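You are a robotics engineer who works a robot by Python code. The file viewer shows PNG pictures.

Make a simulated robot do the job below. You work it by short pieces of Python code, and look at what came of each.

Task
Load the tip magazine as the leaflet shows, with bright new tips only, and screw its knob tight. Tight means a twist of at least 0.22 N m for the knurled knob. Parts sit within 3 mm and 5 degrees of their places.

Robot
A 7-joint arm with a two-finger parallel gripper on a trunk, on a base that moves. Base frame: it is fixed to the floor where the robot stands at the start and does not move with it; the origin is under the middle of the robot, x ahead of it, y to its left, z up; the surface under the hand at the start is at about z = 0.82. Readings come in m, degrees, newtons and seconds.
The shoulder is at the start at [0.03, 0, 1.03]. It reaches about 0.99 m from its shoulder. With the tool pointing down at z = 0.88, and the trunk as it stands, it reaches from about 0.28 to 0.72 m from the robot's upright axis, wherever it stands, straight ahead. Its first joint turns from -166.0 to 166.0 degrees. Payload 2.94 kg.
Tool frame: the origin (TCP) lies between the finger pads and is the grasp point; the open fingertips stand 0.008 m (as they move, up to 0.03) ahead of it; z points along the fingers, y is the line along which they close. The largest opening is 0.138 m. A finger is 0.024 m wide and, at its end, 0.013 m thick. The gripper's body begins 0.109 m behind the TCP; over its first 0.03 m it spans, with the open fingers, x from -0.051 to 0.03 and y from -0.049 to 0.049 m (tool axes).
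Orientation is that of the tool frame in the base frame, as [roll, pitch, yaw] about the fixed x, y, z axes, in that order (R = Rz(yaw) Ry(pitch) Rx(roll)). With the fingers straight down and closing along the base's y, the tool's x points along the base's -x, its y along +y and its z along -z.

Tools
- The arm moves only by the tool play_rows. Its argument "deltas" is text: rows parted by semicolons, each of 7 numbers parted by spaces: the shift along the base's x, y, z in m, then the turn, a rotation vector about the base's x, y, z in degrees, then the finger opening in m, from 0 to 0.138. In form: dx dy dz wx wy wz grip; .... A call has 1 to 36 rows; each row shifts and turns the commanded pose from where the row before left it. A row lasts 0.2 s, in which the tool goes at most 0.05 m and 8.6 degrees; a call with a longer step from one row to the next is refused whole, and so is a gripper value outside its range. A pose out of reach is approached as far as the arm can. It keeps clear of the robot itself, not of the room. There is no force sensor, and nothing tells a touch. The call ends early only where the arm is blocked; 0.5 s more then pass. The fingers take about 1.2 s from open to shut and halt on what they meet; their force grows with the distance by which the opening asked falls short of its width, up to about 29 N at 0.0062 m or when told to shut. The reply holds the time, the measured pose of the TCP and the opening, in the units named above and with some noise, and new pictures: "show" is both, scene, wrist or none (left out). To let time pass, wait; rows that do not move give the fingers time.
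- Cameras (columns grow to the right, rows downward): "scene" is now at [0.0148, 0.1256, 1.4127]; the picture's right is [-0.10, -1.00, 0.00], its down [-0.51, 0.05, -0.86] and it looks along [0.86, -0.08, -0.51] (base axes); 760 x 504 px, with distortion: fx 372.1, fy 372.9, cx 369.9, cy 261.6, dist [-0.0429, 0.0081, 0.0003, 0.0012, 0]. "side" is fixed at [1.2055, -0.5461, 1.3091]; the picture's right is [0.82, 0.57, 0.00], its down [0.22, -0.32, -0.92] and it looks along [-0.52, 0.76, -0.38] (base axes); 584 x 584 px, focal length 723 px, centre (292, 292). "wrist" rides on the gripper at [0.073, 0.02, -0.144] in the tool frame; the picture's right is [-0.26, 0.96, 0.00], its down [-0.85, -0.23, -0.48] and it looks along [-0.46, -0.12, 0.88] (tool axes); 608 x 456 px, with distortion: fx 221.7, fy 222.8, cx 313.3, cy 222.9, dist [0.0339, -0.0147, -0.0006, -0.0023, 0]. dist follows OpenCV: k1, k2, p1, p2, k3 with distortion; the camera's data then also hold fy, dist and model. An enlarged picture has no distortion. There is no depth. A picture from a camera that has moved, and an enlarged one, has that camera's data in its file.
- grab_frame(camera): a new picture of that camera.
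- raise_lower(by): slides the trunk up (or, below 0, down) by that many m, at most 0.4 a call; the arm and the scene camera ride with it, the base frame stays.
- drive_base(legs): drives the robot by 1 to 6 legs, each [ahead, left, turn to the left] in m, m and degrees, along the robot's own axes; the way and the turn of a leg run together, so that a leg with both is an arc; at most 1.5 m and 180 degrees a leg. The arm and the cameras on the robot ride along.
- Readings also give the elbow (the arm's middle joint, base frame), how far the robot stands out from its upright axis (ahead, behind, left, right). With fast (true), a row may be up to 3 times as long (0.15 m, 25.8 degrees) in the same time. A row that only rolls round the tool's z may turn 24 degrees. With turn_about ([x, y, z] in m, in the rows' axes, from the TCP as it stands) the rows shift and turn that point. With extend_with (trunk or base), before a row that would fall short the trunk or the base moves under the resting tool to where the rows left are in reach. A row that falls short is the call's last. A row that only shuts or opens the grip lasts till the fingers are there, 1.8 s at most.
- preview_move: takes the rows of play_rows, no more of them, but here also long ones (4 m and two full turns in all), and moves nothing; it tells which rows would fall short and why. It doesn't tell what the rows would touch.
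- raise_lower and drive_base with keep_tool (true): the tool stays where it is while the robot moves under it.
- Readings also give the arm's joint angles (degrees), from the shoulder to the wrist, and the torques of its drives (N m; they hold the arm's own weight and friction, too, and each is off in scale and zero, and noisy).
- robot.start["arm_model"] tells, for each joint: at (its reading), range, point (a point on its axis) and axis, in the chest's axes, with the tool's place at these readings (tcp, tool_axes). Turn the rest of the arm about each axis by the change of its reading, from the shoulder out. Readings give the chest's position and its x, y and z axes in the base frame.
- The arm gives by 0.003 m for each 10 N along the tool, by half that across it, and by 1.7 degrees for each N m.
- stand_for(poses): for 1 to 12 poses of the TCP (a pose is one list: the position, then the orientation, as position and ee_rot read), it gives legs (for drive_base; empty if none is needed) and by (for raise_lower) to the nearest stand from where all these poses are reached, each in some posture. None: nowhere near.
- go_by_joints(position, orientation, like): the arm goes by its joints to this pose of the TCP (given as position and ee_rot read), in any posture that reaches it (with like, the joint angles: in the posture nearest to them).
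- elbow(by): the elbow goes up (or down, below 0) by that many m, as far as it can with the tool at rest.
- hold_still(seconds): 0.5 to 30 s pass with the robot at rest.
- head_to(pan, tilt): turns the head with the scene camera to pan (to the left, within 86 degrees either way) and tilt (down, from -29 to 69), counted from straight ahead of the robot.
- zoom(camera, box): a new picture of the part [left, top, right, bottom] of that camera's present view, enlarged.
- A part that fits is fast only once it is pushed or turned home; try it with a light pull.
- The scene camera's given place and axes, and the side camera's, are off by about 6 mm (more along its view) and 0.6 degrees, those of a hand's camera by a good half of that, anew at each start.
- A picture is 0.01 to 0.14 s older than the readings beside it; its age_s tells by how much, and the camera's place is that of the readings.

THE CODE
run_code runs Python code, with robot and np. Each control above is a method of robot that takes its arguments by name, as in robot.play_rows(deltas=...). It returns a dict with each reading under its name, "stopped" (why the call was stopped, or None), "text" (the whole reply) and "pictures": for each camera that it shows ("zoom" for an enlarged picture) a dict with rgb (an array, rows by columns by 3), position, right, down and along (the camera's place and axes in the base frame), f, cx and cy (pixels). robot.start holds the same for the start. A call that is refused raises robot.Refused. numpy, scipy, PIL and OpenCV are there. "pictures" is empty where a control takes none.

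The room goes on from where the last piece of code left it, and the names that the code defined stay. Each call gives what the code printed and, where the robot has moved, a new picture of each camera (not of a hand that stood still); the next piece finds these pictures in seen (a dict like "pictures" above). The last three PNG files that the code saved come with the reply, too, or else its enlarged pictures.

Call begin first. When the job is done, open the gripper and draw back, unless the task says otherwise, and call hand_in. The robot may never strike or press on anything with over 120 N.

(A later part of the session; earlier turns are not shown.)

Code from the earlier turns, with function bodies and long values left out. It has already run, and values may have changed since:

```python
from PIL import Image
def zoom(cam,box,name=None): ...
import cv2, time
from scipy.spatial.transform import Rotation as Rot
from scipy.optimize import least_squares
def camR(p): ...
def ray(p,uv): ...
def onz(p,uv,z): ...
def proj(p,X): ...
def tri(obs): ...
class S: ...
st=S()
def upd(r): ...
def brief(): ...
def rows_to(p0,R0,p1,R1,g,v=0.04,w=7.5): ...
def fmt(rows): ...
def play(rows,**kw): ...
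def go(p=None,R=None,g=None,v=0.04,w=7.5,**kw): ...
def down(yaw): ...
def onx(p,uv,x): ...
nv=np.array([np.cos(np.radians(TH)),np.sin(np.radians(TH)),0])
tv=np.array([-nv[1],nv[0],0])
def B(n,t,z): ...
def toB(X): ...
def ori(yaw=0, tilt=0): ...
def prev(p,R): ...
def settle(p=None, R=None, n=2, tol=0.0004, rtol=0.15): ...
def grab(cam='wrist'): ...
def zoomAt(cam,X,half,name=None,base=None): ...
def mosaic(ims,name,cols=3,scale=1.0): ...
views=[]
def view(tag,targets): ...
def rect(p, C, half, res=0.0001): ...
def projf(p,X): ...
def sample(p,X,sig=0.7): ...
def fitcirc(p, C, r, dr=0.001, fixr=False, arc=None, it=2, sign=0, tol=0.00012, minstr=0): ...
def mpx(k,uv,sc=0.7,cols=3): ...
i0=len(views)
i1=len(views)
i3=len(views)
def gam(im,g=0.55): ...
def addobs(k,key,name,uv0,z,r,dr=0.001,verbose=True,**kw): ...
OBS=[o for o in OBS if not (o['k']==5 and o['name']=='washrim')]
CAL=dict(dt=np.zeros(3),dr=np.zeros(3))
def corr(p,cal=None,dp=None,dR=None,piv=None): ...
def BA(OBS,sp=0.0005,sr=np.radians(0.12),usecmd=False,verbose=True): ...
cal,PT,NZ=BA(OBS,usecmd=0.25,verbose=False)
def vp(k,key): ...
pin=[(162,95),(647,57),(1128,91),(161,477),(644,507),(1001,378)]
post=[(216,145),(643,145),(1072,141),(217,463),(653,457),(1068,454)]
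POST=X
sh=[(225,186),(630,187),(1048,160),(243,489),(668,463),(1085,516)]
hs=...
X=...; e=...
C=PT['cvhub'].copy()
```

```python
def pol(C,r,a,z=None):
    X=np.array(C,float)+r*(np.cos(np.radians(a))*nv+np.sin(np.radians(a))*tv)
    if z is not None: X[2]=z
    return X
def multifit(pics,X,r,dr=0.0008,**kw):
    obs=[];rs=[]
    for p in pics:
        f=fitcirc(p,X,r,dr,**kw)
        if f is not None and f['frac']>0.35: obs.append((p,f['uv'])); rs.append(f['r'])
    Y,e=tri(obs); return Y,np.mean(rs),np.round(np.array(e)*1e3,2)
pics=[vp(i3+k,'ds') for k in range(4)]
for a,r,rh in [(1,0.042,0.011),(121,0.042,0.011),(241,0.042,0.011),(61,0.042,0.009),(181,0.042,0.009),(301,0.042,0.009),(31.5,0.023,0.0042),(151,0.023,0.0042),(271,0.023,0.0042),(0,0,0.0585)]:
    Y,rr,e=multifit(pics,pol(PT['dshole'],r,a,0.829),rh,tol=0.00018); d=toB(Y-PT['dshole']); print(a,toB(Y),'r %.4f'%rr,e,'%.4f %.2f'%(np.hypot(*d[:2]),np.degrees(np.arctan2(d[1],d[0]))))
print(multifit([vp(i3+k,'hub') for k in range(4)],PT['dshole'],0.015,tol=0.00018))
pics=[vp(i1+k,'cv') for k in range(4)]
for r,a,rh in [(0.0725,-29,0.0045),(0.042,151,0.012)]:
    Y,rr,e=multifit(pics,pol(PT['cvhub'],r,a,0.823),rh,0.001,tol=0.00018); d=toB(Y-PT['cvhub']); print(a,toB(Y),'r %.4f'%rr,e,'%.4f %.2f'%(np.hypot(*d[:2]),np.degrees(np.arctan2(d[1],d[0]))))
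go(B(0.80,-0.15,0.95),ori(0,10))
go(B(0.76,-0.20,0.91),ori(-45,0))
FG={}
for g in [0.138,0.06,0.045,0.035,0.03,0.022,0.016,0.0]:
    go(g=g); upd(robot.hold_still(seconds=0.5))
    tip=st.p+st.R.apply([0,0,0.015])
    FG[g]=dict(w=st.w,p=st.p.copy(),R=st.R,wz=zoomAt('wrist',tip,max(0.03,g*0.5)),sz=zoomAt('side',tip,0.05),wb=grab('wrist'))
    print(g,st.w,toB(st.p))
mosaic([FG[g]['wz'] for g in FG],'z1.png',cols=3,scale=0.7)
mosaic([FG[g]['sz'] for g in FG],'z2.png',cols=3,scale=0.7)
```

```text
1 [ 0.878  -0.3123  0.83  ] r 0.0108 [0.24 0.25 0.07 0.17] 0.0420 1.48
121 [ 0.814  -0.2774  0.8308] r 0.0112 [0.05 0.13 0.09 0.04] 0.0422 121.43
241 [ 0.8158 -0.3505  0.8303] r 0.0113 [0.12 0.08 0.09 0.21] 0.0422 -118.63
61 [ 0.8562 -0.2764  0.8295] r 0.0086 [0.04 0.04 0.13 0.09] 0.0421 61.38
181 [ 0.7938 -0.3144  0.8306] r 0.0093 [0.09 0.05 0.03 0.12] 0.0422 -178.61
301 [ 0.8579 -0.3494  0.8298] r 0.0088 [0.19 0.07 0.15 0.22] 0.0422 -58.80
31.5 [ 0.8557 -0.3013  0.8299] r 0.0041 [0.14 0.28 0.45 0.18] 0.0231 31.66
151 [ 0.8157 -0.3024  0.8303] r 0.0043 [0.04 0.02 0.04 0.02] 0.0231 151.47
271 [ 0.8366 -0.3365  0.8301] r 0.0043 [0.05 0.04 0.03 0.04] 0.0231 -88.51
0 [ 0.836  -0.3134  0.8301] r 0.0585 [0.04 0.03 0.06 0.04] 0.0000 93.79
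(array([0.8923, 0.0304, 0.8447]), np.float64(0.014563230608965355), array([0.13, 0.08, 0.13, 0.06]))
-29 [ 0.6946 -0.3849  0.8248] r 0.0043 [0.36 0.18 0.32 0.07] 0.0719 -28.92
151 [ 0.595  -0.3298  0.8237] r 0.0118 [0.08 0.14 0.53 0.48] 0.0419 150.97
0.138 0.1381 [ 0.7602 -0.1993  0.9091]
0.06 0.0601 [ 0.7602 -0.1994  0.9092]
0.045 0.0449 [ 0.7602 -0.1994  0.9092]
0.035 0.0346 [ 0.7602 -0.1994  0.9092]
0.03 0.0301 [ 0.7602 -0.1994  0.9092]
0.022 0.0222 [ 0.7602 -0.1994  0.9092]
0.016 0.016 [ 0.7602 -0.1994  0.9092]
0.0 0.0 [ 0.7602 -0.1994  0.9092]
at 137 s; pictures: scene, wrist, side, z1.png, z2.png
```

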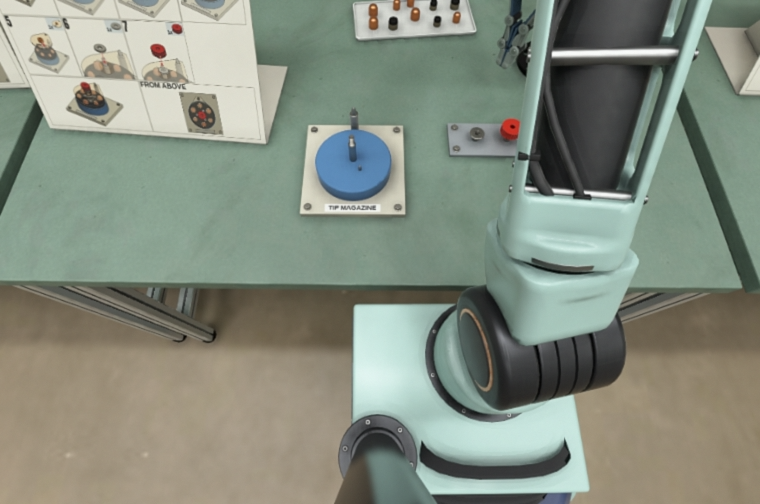

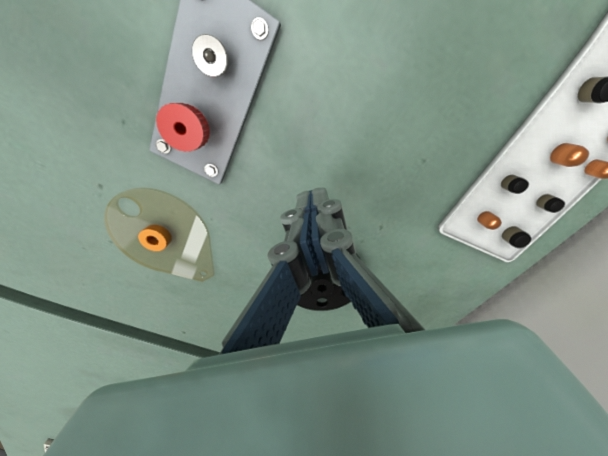

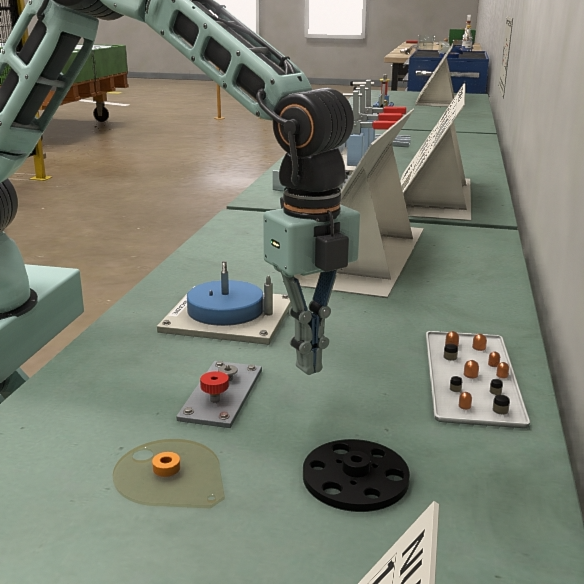

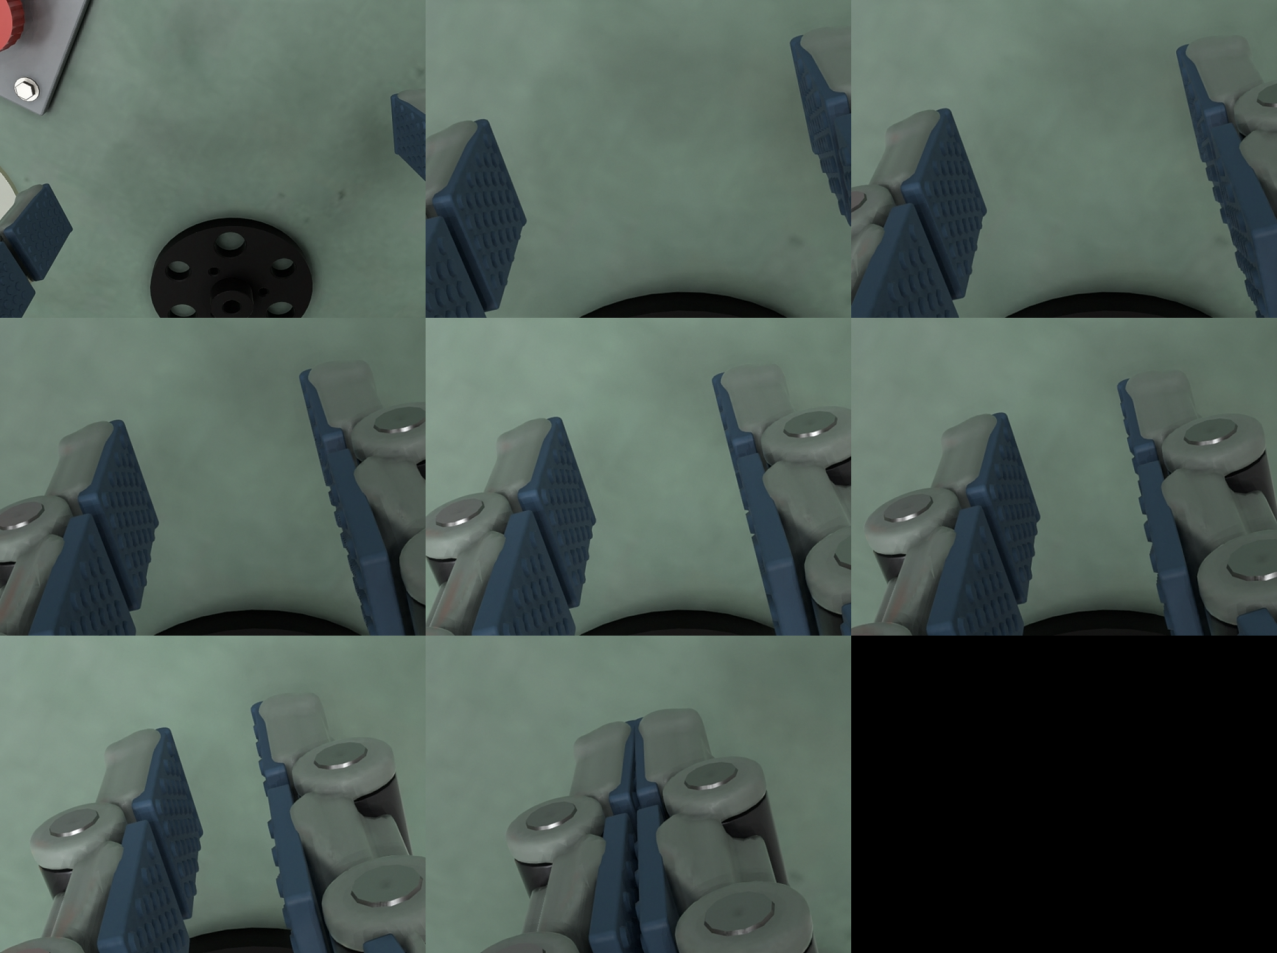

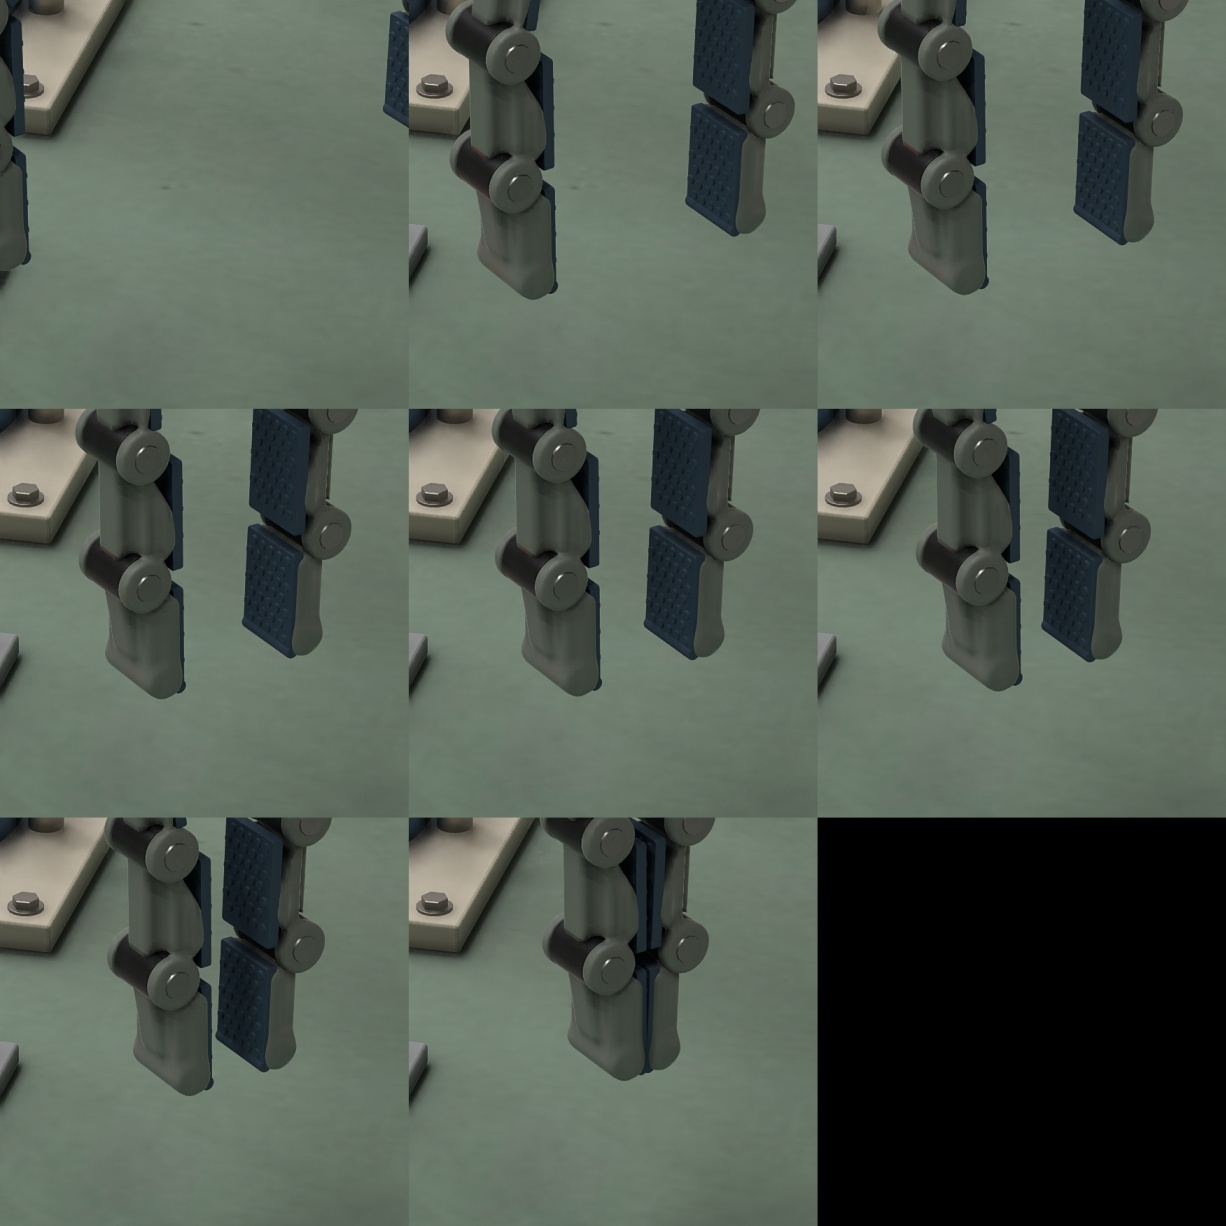

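```python
SZ={}
for n in ['sptop','knobrim','washrim','cvhub','dshole']:
    SZ[n]=zoomAt('side',PT[n],0.03)
SZ['post']=zoomAt('side',POST,0.03)
mosaic(list(SZ.values()),'z1.png',cols=3,scale=0.7)
print(SZ['post']['rgb'].shape,SZ['post']['f'])
def tool_pt(F,p,uv,y):
    o,d=ray(corr(p),uv); o=F['R'].inv().apply(o-F['p']); d=F['R'].inv().apply(d); return o+d*(y-o[1])/d[1]
for k,g,pts in [(1,0.06,[(485,120),(526,221)]),(2,0.045,[(946,109),(986,210)]),(3,0.035,[(120,420),(158,524)]),(4,0.03,[(558,418),(595,520)]),(5,0.022,[(1002,413),(1039,518)]),(6,0.016,[(167,728),(202,832)])]:
    print(g,[tool_pt(FG[g],FG[g]['wz'],mpx(k,uv),-FG[g]['w']/2) for uv in pts])
```

```text
(584, 584, 3) 4351.1
0.06 [array([ 0.0098, -0.03  ,  0.0253]), array([-0.0147, -0.03  ,  0.0268])]
0.045 [array([ 0.0103, -0.0225,  0.025 ]), array([-0.0145, -0.0225,  0.0278])]
0.035 [array([ 0.0103, -0.0173,  0.0253]), array([-0.0146, -0.0173,  0.027 ])]
0.03 [array([ 0.0096, -0.0151,  0.0263]), array([-0.0151, -0.0151,  0.0287])]
0.022 [array([ 0.01  , -0.0111,  0.0255]), array([-0.0155, -0.0111,  0.0283])]
0.016 [array([ 0.0094, -0.008 ,  0.0263]), array([-0.0155, -0.008 ,  0.0285])]
at 137 s; pictures: z1.png
```

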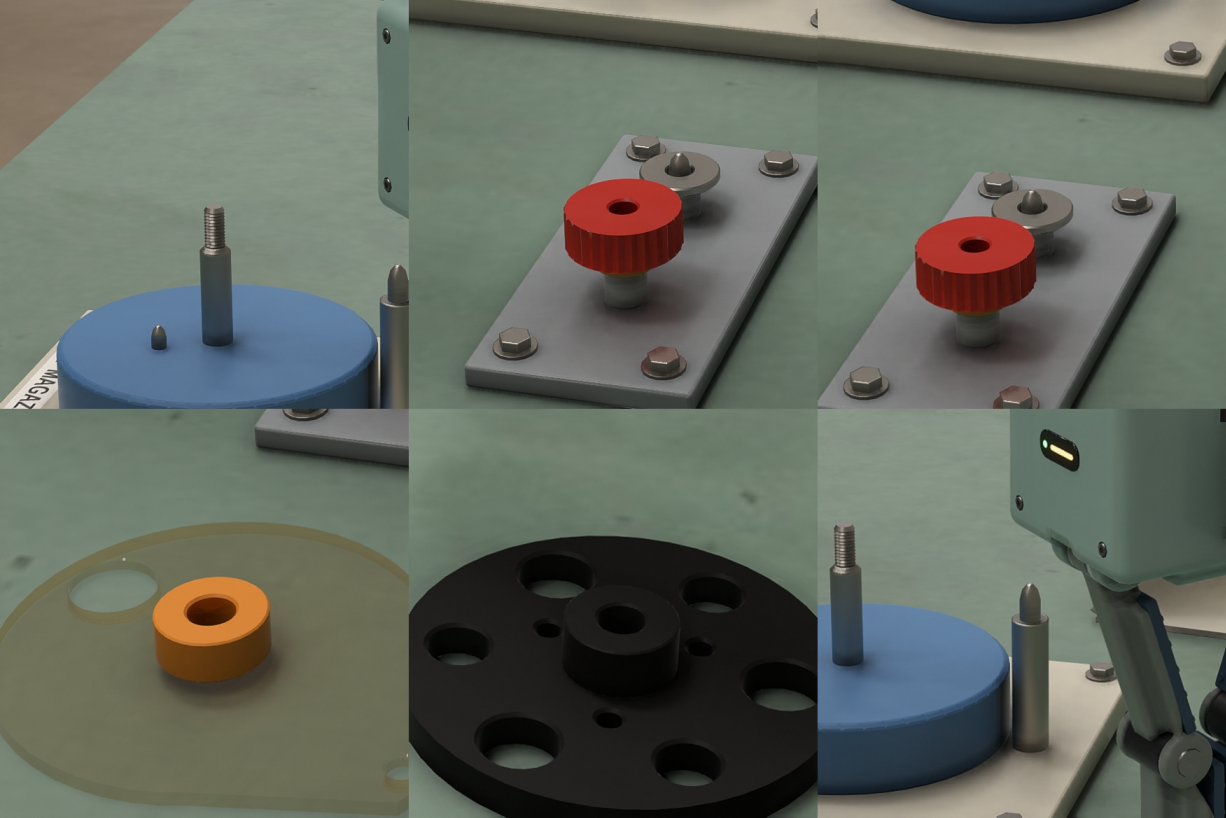

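```python
def spx(k,uv,sc=0.7,cols=3,S=584): return (uv[0]/sc-k%cols*S,uv[1]/sc-k//cols*S)
so=[(SZ['sptop'],spx(0,(214,207.5)),PT['sptop']),(SZ['knobrim'],spx(1,(623,207)),PT['knobrim']),(SZ['washrim'],spx(2,(1032,208)),PT['washrim']),(SZ['cvhub'],spx(3,(211.5,609)),PT['cvhub']),(SZ['dshole'],spx(4,(621.5,618)),PT['dshole']),(SZ['post'],spx(5,(1030.5,619)),POST),(SZ['sptop'],spx(0,(217.5,340)),np.r_[PT['sptop'][:2],PT['blue'][2]]),
 (SZ['dshole'],spx(4,(608,718)),B(0.8366,-0.3365,0.8301))]
def sres(x):
    cal=dict(dt=x[:3],dr=x[3:]); out=[]
    for p,uv,X in so:
        q=corr(p,cal); out+=list((projf(q,X)[0]-uv)/q['f']*np.linalg.norm(X-q['position'])/0.0005)
    return np.r_[out,x[:3]/0.007,x[3:]/0.0105]
s=least_squares(sres,np.zeros(6),x_scale=1e-3); SCAL=dict(dt=s.x[:3],dr=s.x[3:]); print(SCAL,np.round(s.fun[:-6]*0.5,2))
def sc_(p): return corr(p,SCAL)
def zat(p,uv,XY):
    # height where the ray passes closest to the vertical through XY
    o,d=ray(p,uv); s=((np.array(XY)[:2]-o[:2])@d[:2])/(d[:2]@d[:2]); X=o+s*d
    return X[2],np.cross(d[:2]/np.linalg.norm(d[:2]),X[:2]-np.array(XY)[:2])
def draw(p,pts,col=(255,255,0),im=None,r=1):
    im=p['rgb'].copy() if im is None else im
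    for u,v in projf(p,np.array(pts)):
        if np.isfinite(u) and abs(u)<5000 and abs(v)<5000: cv2.circle(im,(int(round(u*16)),int(round(v*16))),int(r*16),col,-1,cv2.LINE_AA,4)
    return im
def circ(C,r,n=48,z=None): return [pol(C,r,a,z) for a in np.arange(n)*360/n]
ims=[]
for g in (0.045,0.022):
    F=FG[g]; pts=[]
    for sy in (-1,1):
        for x in np.linspace(-0.012,0.012,13): pts.append(F['p']+F['R'].apply([x,sy*F['w']/2,0.028]))
        for z in np.linspace(0,0.028,15):
            for x in (-0.012,0.012): pts.append(F['p']+F['R'].apply([x,sy*F['w']/2,z]))
    ims.append(draw(sc_(F['sz']),pts)); ims.append(draw(corr(F['wz']),pts))
mosaic(ims,'z1.png',cols=2)
ims=[]
for n,lv in [('sptop',[(0.004,0.9158),(0.006,0.8975),(0.006,0.8575),(0.062,0.8575)]),('knobrim',[(0.0175,0.8612),(0.0175,0.8472),(0.006,0.826)]),('cvhub',[(0.015,0.8361),(0.015,0.824),(0.058,0.82)]),('dshole',[(0.015,0.8444),(0.015,0.830),(0.0585,0.82)])]:
    pts=sum([circ(PT[n],r,48,z) for r,z in lv],[]); ims.append(draw(sc_(SZ[n]),pts,im=gam(SZ[n]['rgb'],0.7)))
mosaic(ims,'z2.png',cols=2)
```

```text
{'dt': array([-0.0048, -0.0033, -0.0049]), 'dr': array([-0.0018,  0.0015, -0.0089])} [ 0.04 -0.89 -0.22 -0.7  -0.55 -0.79  0.61  0.48 -0.33  0.15  0.03 -0.98  0.28  2.4   0.09  0.29]
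at 137 s; pictures: z1.png, z2.png
```

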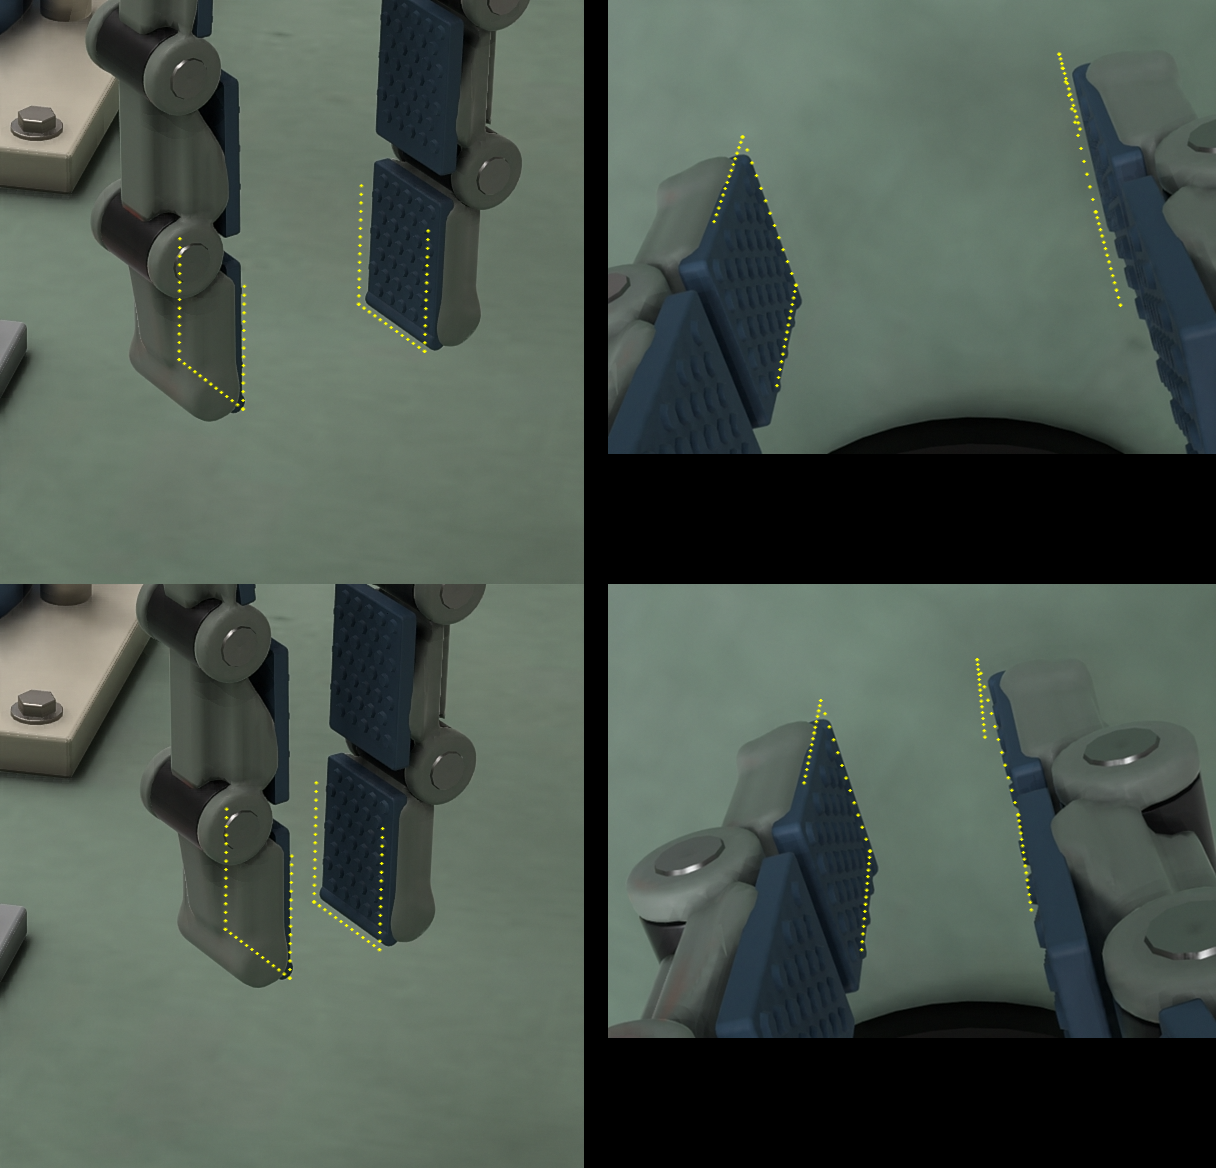

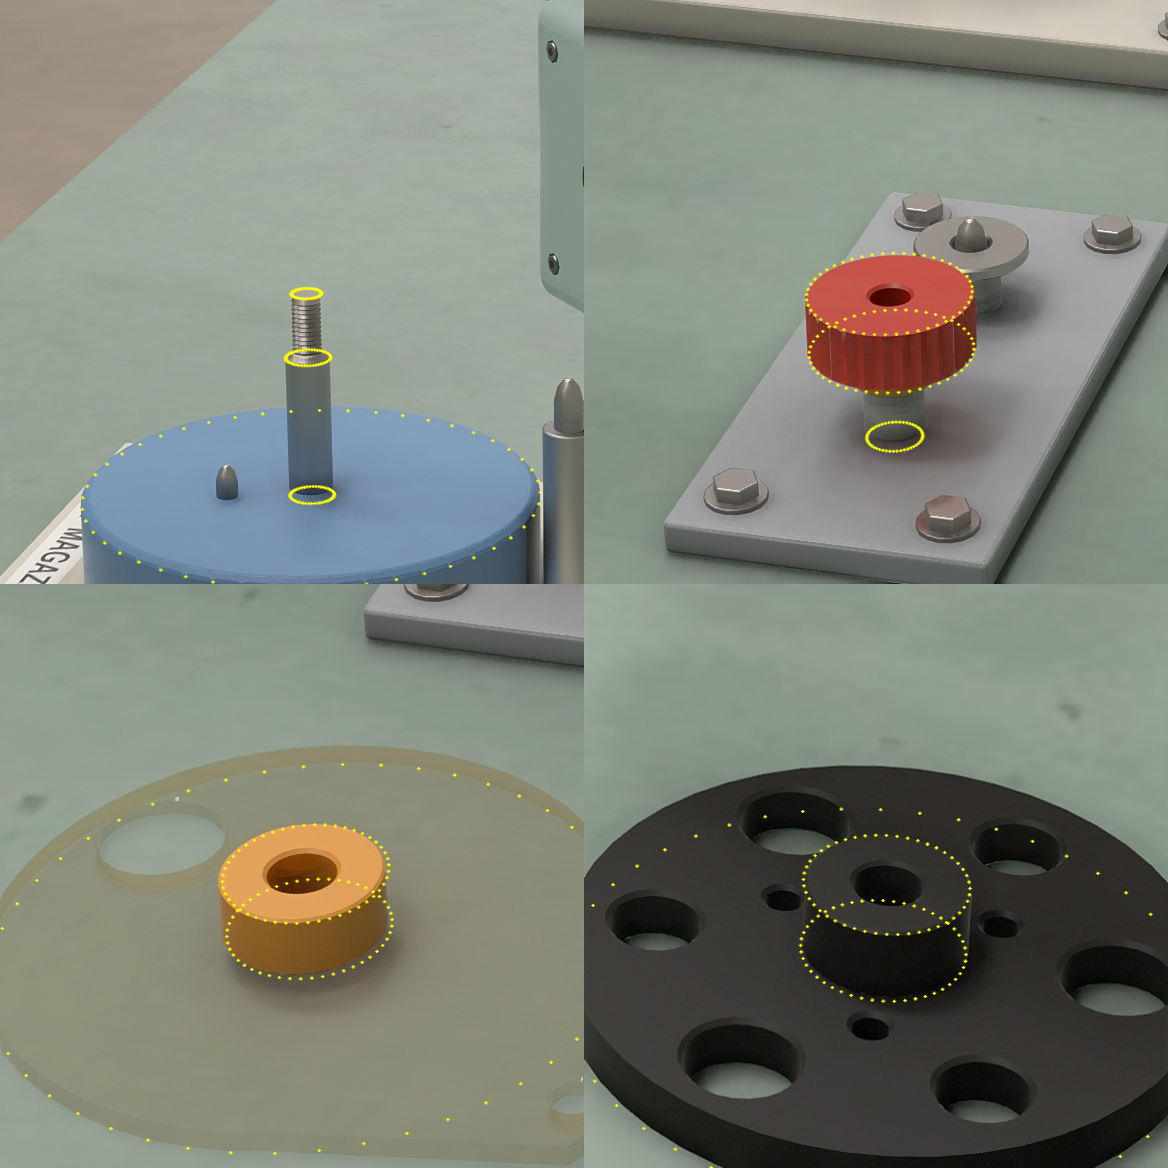

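```python
SP=PT['sptop'].copy()
def wz(X,half): return corr(zoomAt('wrist',X,half))
def tool(X): return st.R.inv().apply(np.array(X)-st.p)
def tcp_from_cam(p):
    return None
def rd(): return upd(robot.hold_still(seconds=0.5))
def err(): return np.round((toB(st.p)-toB(st.cp))*1e3,1),np.round((st.R*st.cR.inv()).as_rotvec(degrees=True),2)
def disc_pose(p,C,a0):
    # C = centre of the disc's top face
    f=fitcirc(p,C,0.0585,0.002,tol=0.0002); C=f['C']; angs=[]
    for a in (0,120,240,60,180,300):
        g=fitcirc(p,pol(C,0.0421,a0+a),0.011 if a%120==0 else 0.009,0.0012,tol=0.00018)
        if g is not None and g['frac']>0.5:
            d=toB(g['C']-C); angs.append((np.degrees(np.arctan2(d[1],d[0]))-a-a0+180)%360-180+a0)
    return C,f['r'],f['frac'],np.round(angs,2)
go(g=0.06)
DC=B(0.836,-0.3134,0.8301)
go(B(0.836,-0.3134,0.91),ori(-30,0))
for z in (0.91,0.89):
    go(B(0.836,-0.3134,z)); rd()
    p=wz(DC,0.068); C,r,fr,angs=disc_pose(p,DC,1.45); print(z,err(),toB(C),r,fr,angs,'rel',toB(C-st.p))
Image.fromarray(gam(p['rgb'])).save('z1.png')
```

```text
0.91 (array([-0.2,  0.5,  0.3]), array([ 0.28, -0.14, -0.4 ])) [ 0.8349 -0.3134  0.8301] 0.057949592445062405 0.875 [1.64 1.4  1.06 1.61 1.56 1.47] rel [-0.0009 -0.0006 -0.0802]
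0.89 (array([0.6, 0.3, 1.2]), array([ 0.28, -0.14, -0.4 ])) [ 0.8356 -0.3152  0.8301] 0.05829824244048454 0.85 [1.65 1.3  1.1  1.63 1.51 1.3 ] rel [-0.001  -0.0021 -0.0611]
at 141 s; pictures: scene, wrist, side, z1.png
```

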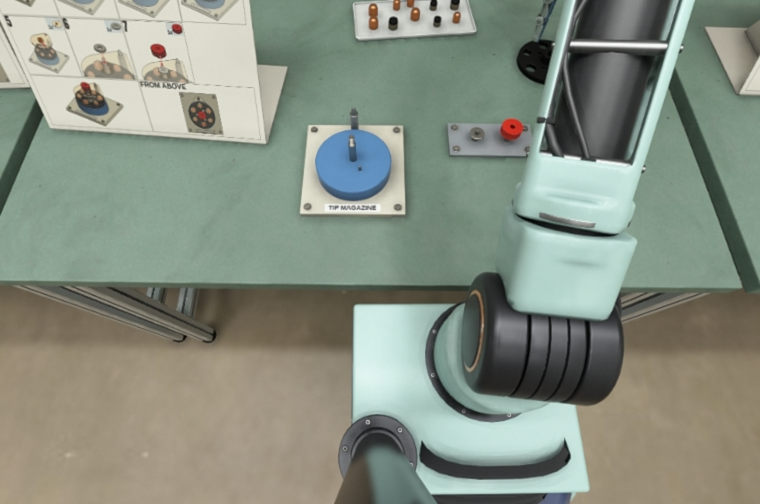

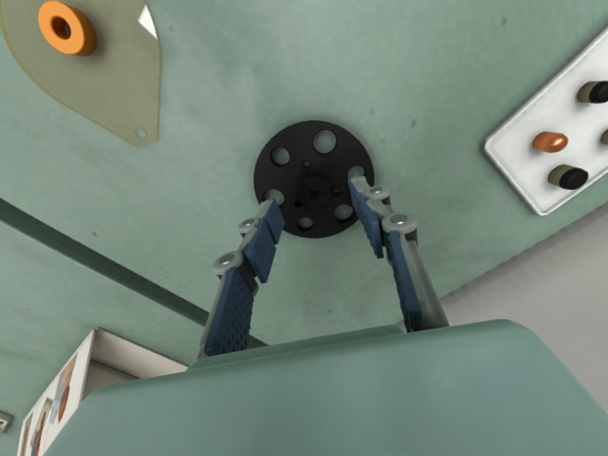

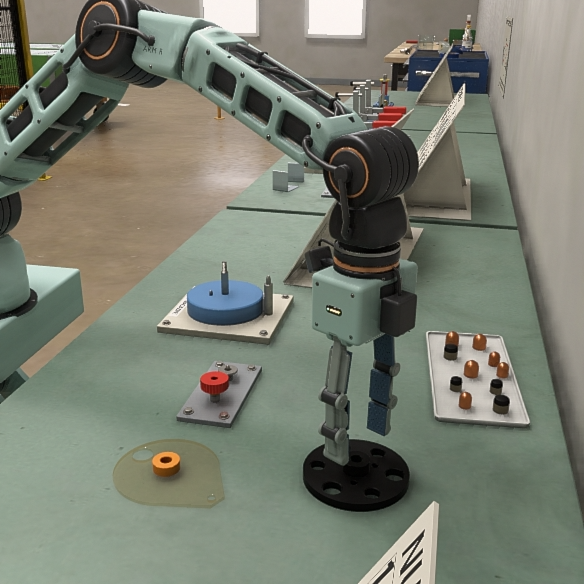

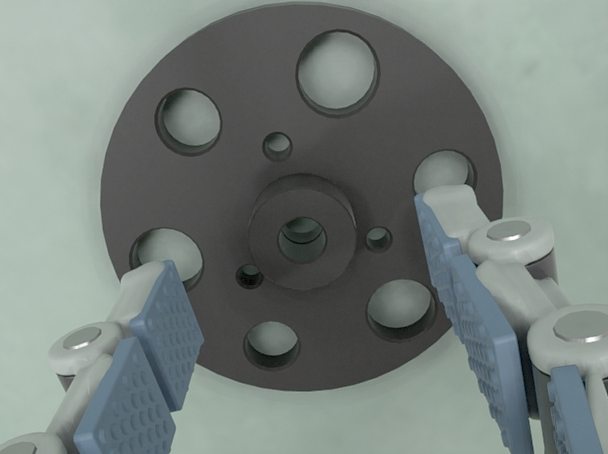

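```python
def relfit(p,C,rt,dr=0.002,**kw):
    f=fitcirc(p,C,rt,dr,**kw)
    X=p['position']+(f['C']-p['position'])*rt/f['r']
    return X,f
log=[]
def probe(tag):
    rd(); p=wz(DC,0.068); X,f=relfit(p,DC,0.0585,tol=0.0002)
    true=DC-(X-st.p); print(tag,'true-cmd',np.round(toB(true-st.cp)*1e3,2),'meas-cmd',err()[0],err()[1],'true-meas',np.round(toB(true-st.p)*1e3,2),'%.2f'%f['frac'],st.r['chest position'])
probe('0')
for d in [(0,0,0),(0,-1,0),(0,-1,0),(0,-1,0),(0,1,0),(0,1,0),(0,1,0),(1,0,0),(1,0,0),(-1,0,0),(-1,0,0),(0,0,-2),(0,0,-2),(0,0,-2),(0,0,2),(0,0,2),(0,0,2)]:
    go(st.cp+B(*d)*1e-3); probe(d)
```

```text
0 true-cmd [0.8  2.22 1.9 ] meas-cmd [0.6 0.3 1.2] [ 0.28 -0.14 -0.4 ] true-meas [0.23 1.89 0.7 ] 0.89 [0.2532, -0.0146, 1.0297]
(0, 0, 0) true-cmd [0.8  2.33 1.94] meas-cmd [0.6 0.3 1.2] [ 0.28 -0.14 -0.4 ] true-meas [0.23 2.   0.74] 0.88 [0.2532, -0.0146, 1.0297]
(0, -1, 0) true-cmd [0.4  1.17 2.11] meas-cmd [ 0.6 -0.1  0.5] [ 0.28 -0.14 -0.4 ] true-meas [-0.23  1.27  1.61] 0.91 [0.2532, -0.0146, 1.0297]
(0, -1, 0) true-cmd [0.5  2.13 2.16] meas-cmd [0.7 1.  0.5] [ 0.28 -0.14 -0.4 ] true-meas [-0.17  1.14  1.66] 0.94 [0.2532, -0.0146, 1.0297]
(0, -1, 0) true-cmd [0.44 2.14 1.8 ] meas-cmd [0.9 1.5 1.4] [ 0.28 -0.14 -0.4 ] true-meas [-0.44  0.67  0.4 ] 0.96 [0.2532, -0.0146, 1.0297]
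(0, 1, 0) true-cmd [-0.91  2.98  1.88] meas-cmd [-0.1  2.2  0.6] [ 0.28 -0.14 -0.4 ] true-meas [-0.77  0.8   1.28] 0.87 [0.2532, -0.0146, 1.0297]
(0, 1, 0) true-cmd [-0.93  1.92  1.84] meas-cmd [-0.1  1.2  0.6] [ 0.28 -0.14 -0.4 ] true-meas [-0.79  0.73  1.24] 0.94 [0.2532, -0.0146, 1.0297]
(0, 1, 0) true-cmd [ 0.06 -0.2   1.9 ] meas-cmd [ 0.2 -0.3  0.5] [ 0.28 -0.14 -0.4 ] true-meas [-0.15  0.08  1.4 ] 0.93 [0.2532, -0.0146, 1.0297]
(1, 0, 0) true-cmd [-0.1   1.19  1.61] meas-cmd [0.9 0.5 0.1] [ 0.28 -0.14 -0.4 ] true-meas [-1.05  0.68  1.51] 0.90 [0.2532, -0.0146, 1.0297]
(1, 0, 0) true-cmd [0.49 0.74 1.11] meas-cmd [ 1.6  0.  -0.4] [ 0.28 -0.14 -0.4 ] true-meas [-1.1   0.69  1.51] 0.93 [0.2532, -0.0146, 1.0297]
(-1, 0, 0) true-cmd [0.06 0.11 1.54] meas-cmd [ 1.1 -0.3 -0.7] [ 0.28 -0.14 -0.4 ] true-meas [-1.08  0.44  2.24] 0.91 [0.2532, -0.0146, 1.0297]
(-1, 0, 0) true-cmd [-0.68  1.05  1.5 ] meas-cmd [-0.   0.1  0.7] [ 0.28 -0.14 -0.4 ] true-meas [-0.64  0.9   0.8 ] 0.89 [0.2532, -0.0146, 1.0297]
(0, 0, -2) true-cmd [1.14 0.68 1.21] meas-cmd [ 1.7 -0.1  0.7] [ 0.28 -0.14 -0.4 ] true-meas [-0.54  0.82  0.51] 0.88 [0.2532, -0.0146, 1.0297]
(0, 0, -2) true-cmd [2.2  1.36 1.76] meas-cmd [1.8 0.1 0.3] [ 0.28 -0.14 -0.4 ] true-meas [0.41 1.22 1.46] 0.88 [0.2532, -0.0146, 1.0297]
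(0, 0, -2) true-cmd [-0.4   1.35  1.66] meas-cmd [0.7 0.1 0.6] [ 0.28 -0.14 -0.4 ] true-meas [-1.09  1.29  1.06] 0.81 [0.2532, -0.0146, 1.0297]
(0, 0, 2) true-cmd [2.11 1.12 0.92] meas-cmd [2.3 0.3 0.7] [ 0.28 -0.14 -0.4 ] true-meas [-0.17  0.85  0.22] 0.89 [0.2532, -0.0146, 1.0297]
(0, 0, 2) true-cmd [1.16 0.31 1.88] meas-cmd [ 1.2  0.2 -0.1] [ 0.28 -0.14 -0.4 ] true-meas [-0.    0.12  1.98] 0.88 [0.2532, -0.0146, 1.0297]
(0, 0, 2) true-cmd [1.14 2.41 2.21] meas-cmd [0.8 2.1 0.5] [ 0.28 -0.14 -0.4 ] true-meas [0.38 0.32 1.71] 0.75 [0.2532, -0.0146, 1.0297]
at 158 s; pictures: scene, wrist, side, 369_zoom.png, 373_zoom.png, 377_zoom.png
```

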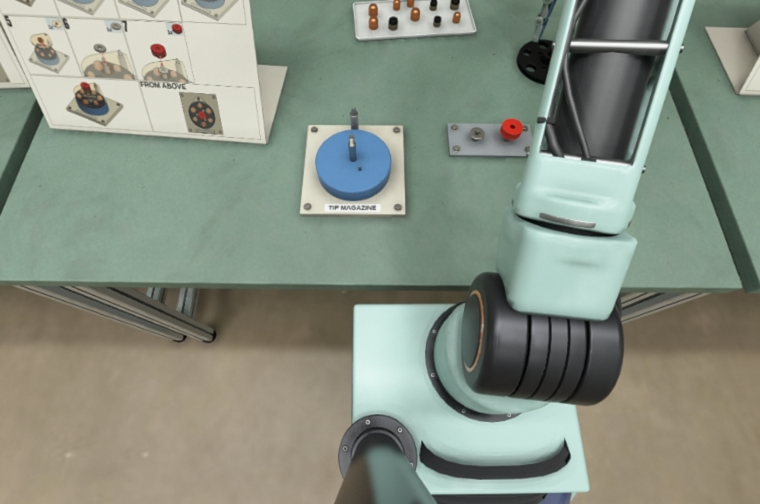

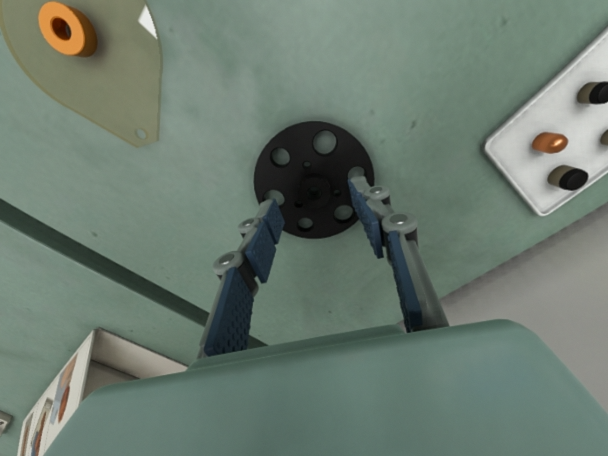

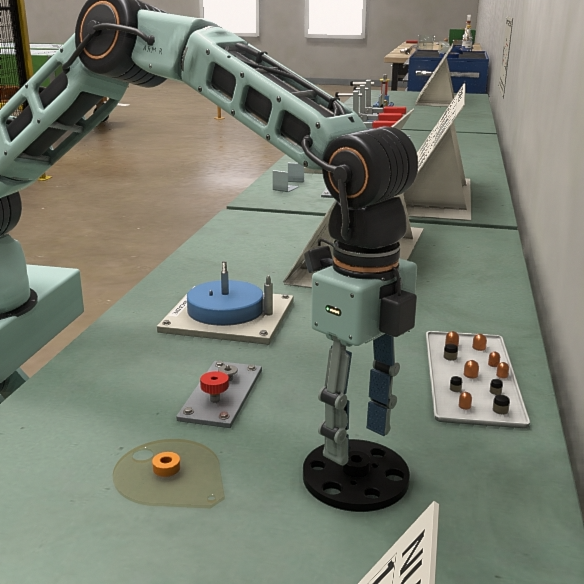

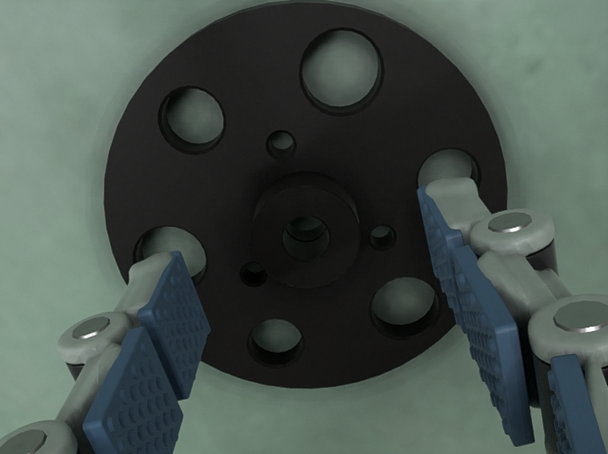

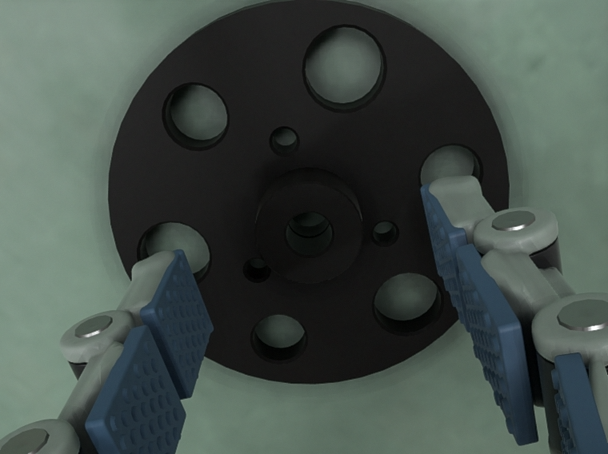

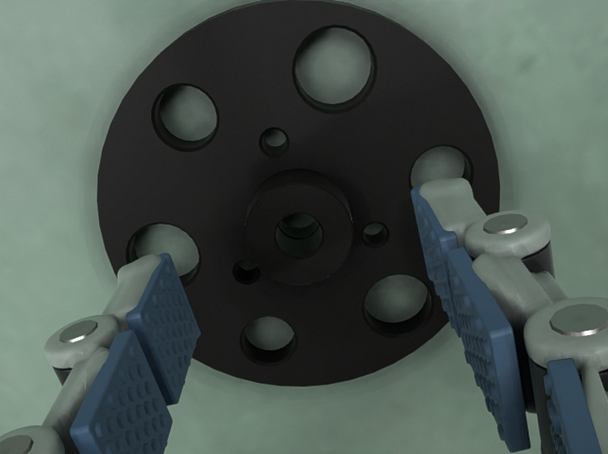

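```python
def probe(tag):
    rd(); p=wz(DC,0.075); X,f=relfit(p,DC,0.0585,dr=0.003,tol=0.0002)
    true=DC-(X-st.p); print(tag,'true-cmd',np.round(toB(true-st.cp)*1e3,2),'meas-cmd',err()[0],err()[1],'%.2f'%f['frac'],st.r['chest position'])
    return p
for d in [(0,0,0.02),(0,0,0.05),(0,0,0.1),(0,0,0.2),(0,0,0.4),(0,0.2,0),(0,-0.2,0),(0,0,-0.77)]:
    go(st.cp+B(*d)*1e-3); probe(d)
def lift(by):
    r=upd(robot.raise_lower(by=by)); st.cp=st.cp+np.array([0,0,by])
    if r['stopped']: print('STOPPED',r['text'])
    return r
for by in (0.02,-0.005,-0.005,-0.002,-0.008):
    t0=st.r['time_s']; r=lift(by); p=probe(('lift',by,round(r['time_s']-t0,1)))
Image.fromarray(p['rgb']).save('z1.png')
```

```text
(0, 0, 0.02) true-cmd [3.15 3.82 1.08] meas-cmd [0.8 2.1 0.5] [ 0.28 -0.14 -0.4 ] 0.77 [0.2532, -0.0146, 1.0297]
(0, 0, 0.05) true-cmd [3.14 3.89 1.19] meas-cmd [0.8 2.1 0.5] [ 0.28 -0.14 -0.4 ] 0.76 [0.2532, -0.0146, 1.0297]
(0, 0, 0.1) true-cmd [3.14 3.85 1.09] meas-cmd [0.8 2.1 0.4] [ 0.28 -0.14 -0.4 ] 0.76 [0.2532, -0.0146, 1.0297]
(0, 0, 0.2) true-cmd [3.12 3.91 0.97] meas-cmd [0.8 2.1 0.2] [ 0.28 -0.14 -0.4 ] 0.78 [0.2532, -0.0146, 1.0297]
(0, 0, 0.4) true-cmd [3.12 3.84 0.51] meas-cmd [ 0.8  2.1 -0.2] [ 0.28 -0.14 -0.4 ] 0.78 [0.2532, -0.0146, 1.0297]
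(0, 0.2, 0) true-cmd [3.15 3.65 0.45] meas-cmd [ 0.8  1.9 -0.2] [ 0.28 -0.14 -0.4 ] 0.80 [0.2532, -0.0146, 1.0297]
(0, -0.2, 0) true-cmd [3.12 3.86 0.42] meas-cmd [ 0.8  2.1 -0.3] [ 0.28 -0.14 -0.4 ] 0.78 [0.2532, -0.0146, 1.0297]
(0, 0, -0.77) true-cmd [3.12 3.87 1.27] meas-cmd [0.8 2.1 0.6] [ 0.28 -0.14 -0.4 ] 0.76 [0.2532, -0.0146, 1.0297]
('lift', 0.02, 0.9) true-cmd [-0.5   0.02  0.92] meas-cmd [-0.5  0.2  0.3] [ 0.28 -0.14 -0.4 ] 0.80 [0.2528, -0.0141, 1.0476]
('lift', -0.005, 0.6) true-cmd [0.13 0.45 1.67] meas-cmd [ 0.5 -0.3 -0.1] [ 0.28 -0.14 -0.4 ] 0.81 [0.2528, -0.0141, 1.0476]
('lift', -0.005, 0.8) true-cmd [1.22 1.13 2.93] meas-cmd [1.2 1.  1.8] [ 0.28 -0.14 -0.4 ] 0.78 [0.2537, -0.0137, 1.04]
('lift', -0.002, 0.5) true-cmd [-0.43  3.83  1.28] meas-cmd [0.1 2.  1.1] [ 0.28 -0.14 -0.4 ] 0.76 [0.2537, -0.0137, 1.04]
('lift', -0.008, 0.9) true-cmd [0.27 2.2  0.99] meas-cmd [0.8 0.2 0.3] [ 0.28 -0.14 -0.4 ] 0.85 [0.2528, -0.0139, 1.0283]
at 171 s; pictures: scene, wrist, side, z1.png
```

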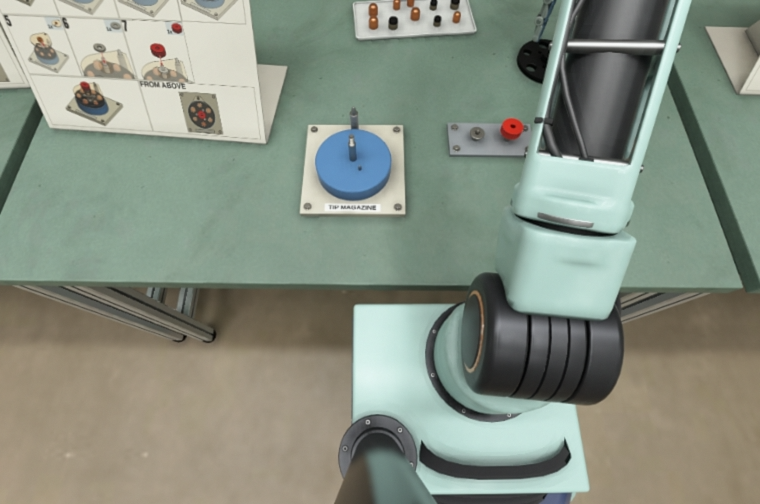

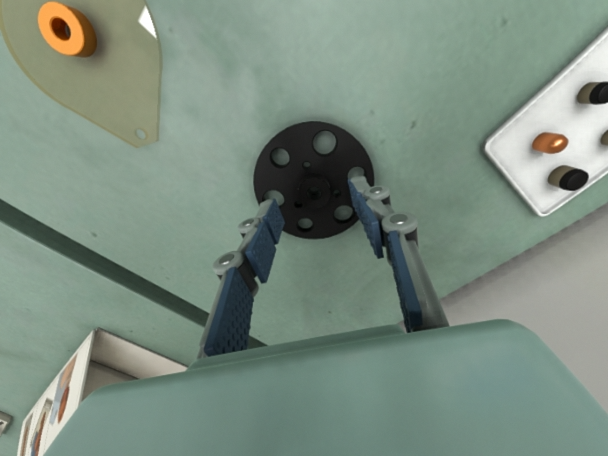

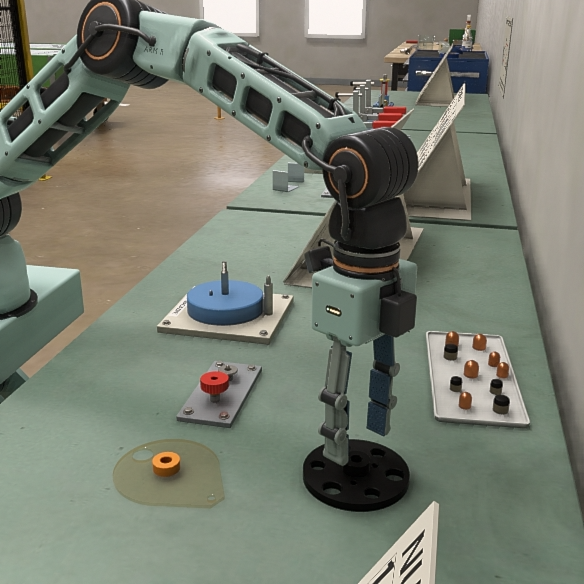

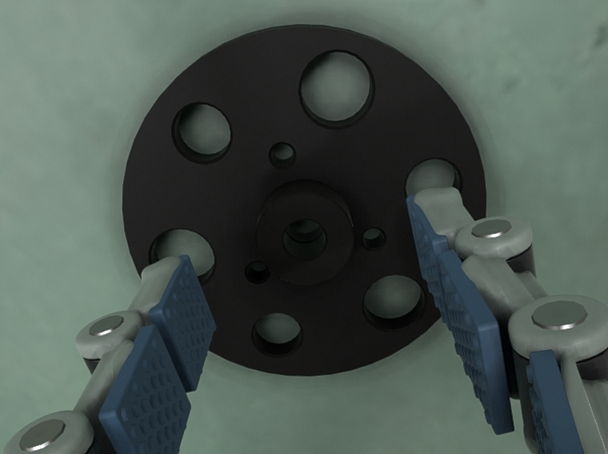

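```python
import os,glob
fs=sorted(glob.glob('*_wrist*.png')+glob.glob('*_zoom.png'),key=lambda s:int(s.split('_')[0])); fs=[f for f in fs if 374<=int(f.split('_')[0])<=392]; print(fs)
ims=[np.array(Image.open(f).convert('RGB')) for f in fs if 'wrist' in f]
for f,im in zip([f for f in fs if 'wrist' in f],ims):
    m=(im[115:190,245:385].max(2)<55); ys,xs=np.nonzero(m); print(f,xs.mean(),ys.mean(),m.sum())
mosaic([gam(np.array(Image.open(f).convert('RGB'))) for f in fs if 'zoom' in f][:2],'z1.png',cols=2)
```

```text
[]
Traceback (most recent call last):
  File "code32", line 7, in <module>
    mosaic([gam(np.array(Image.open(f).convert('RGB'))) for f in fs if 'zoom' in f][:2],'z1.png',cols=2)
    ~~~~~~^^^^^^^^^^^^^^^^^^^^^^^^^^^^^^^^^^^^^^^^^^^^^^^^^^^^^^^^^^^^^^^^^^^^^^^^^^^^^^^^^^^^^^^^^^^^^^
  File "code15", line 19, in mosaic
    h=max(i.shape[0] for i in ims);w=max(i.shape[1] for i in ims)
ValueError: max() iterable argument is empty
at 171 s; pictures: none, as the robot has not moved
```

```python
def disc_rel(p,C,a0=1.45):
    f=fitcirc(p,C,0.0585,0.004,tol=0.00025,sign=1); f=fitcirc(p,f['C'],f['r'],0.001,tol=0.0002,sign=1)
    return p['position']+(f['C']-p['position'])*0.0585/f['r'],f
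def probe(tag):
    rd(); p=wz(DC,0.075); X,f=disc_rel(p,DC)
    true=DC-(X-st.p); print(tag,'true-cmd',np.round(toB(true-st.cp)*1e3,2),'meas-cmd',err()[0],'%.2f'%f['frac'],st.q)
    return p
probe('now')
for d,v in [((0,0,0.02),1),((0,0,0.02),1),((0,0,10),0.001),((0,0,0.02),1),((0,0,-10),0.001),((0,0,0.02),1),((0,0,-0.6),1),((0,0,-0.6),1),((0,0,-0.6),1),((0,0,-0.6),1),((0,0,-0.6),1),((0,0,-0.6),1),((0,0,3.6),1)]:
    go(st.cp+B(*d)*1e-3,v=v); p=probe(d)
Image.fromarray(p['rgb']).save('z1.png')
```

```text
now true-cmd [0.35 3.48 1.57] meas-cmd [0.8 1.5 0.8] 0.78 [  6.3  46.3 -24.6  68.2  19.1  69.3   0. ]
(0, 0, 0.02) true-cmd [0.36 3.51 1.65] meas-cmd [0.8 1.5 0.9] 0.80 [  6.3  46.3 -24.6  68.2  19.1  69.3   0. ]
(0, 0, 0.02) true-cmd [0.34 3.49 1.65] meas-cmd [0.8 1.5 0.9] 0.79 [  6.3  46.3 -24.6  68.2  19.1  69.3   0. ]
(0, 0, 10) true-cmd [-0.17  0.6   0.95] meas-cmd [ 0.  -0.4  0.5] 0.81 [  6.3  45.7 -24.8  67.5  18.9  70.4   0.2]
(0, 0, 0.02) true-cmd [-0.2   0.61  0.96] meas-cmd [ 0.  -0.4  0.4] 0.77 [  6.3  45.7 -24.8  67.5  18.9  70.4   0.2]
(0, 0, -10) true-cmd [-3.13  1.72  2.69] meas-cmd [-1.8  0.   0.6] 0.72 [  6.3  46.1 -24.5  68.4  19.   69.1   0. ]
(0, 0, 0.02) true-cmd [-3.22  1.74  2.74] meas-cmd [-1.8  0.   0.7] 0.75 [  6.3  46.1 -24.6  68.4  19.   69.1   0. ]
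(0, 0, -0.6) true-cmd [-3.21  1.77  3.36] meas-cmd [-1.8  0.   1.3] 0.81 [  6.3  46.1 -24.5  68.4  19.   69.1   0. ]
(0, 0, -0.6) true-cmd [-0.78  1.17  0.93] meas-cmd [-0.2  1.3  0.7] 0.78 [  6.3  46.1 -24.5  68.5  19.   69.    0. ]
(0, 0, -0.6) true-cmd [-0.32  0.76  2.38] meas-cmd [0.1 1.1 1.4] 0.76 [  6.3  46.2 -24.5  68.6  19.   68.9   0. ]
(0, 0, -0.6) true-cmd [-0.26  0.84  2.95] meas-cmd [0.1 1.1 2. ] 0.74 [  6.3  46.2 -24.5  68.6  19.   68.9   0. ]
(0, 0, -0.6) true-cmd [-0.48  1.28  0.19] meas-cmd [-0.2  0.9 -0.2] 0.73 [  6.3  46.2 -24.5  68.7  19.1  68.8  -0.1]
(0, 0, -0.6) true-cmd [-1.4   1.85  0.96] meas-cmd [-0.8  1.7  0.4] 0.72 [  6.3  46.3 -24.5  68.7  19.1  68.6  -0.1]
(0, 0, 3.6) true-cmd [-0.79  1.53  1.86] meas-cmd [-0.4  0.7  0.6] 0.73 [  6.3  46.  -24.5  68.5  19.   69.1   0. ]
at 187 s; pictures: scene, wrist, side, z1.png
```

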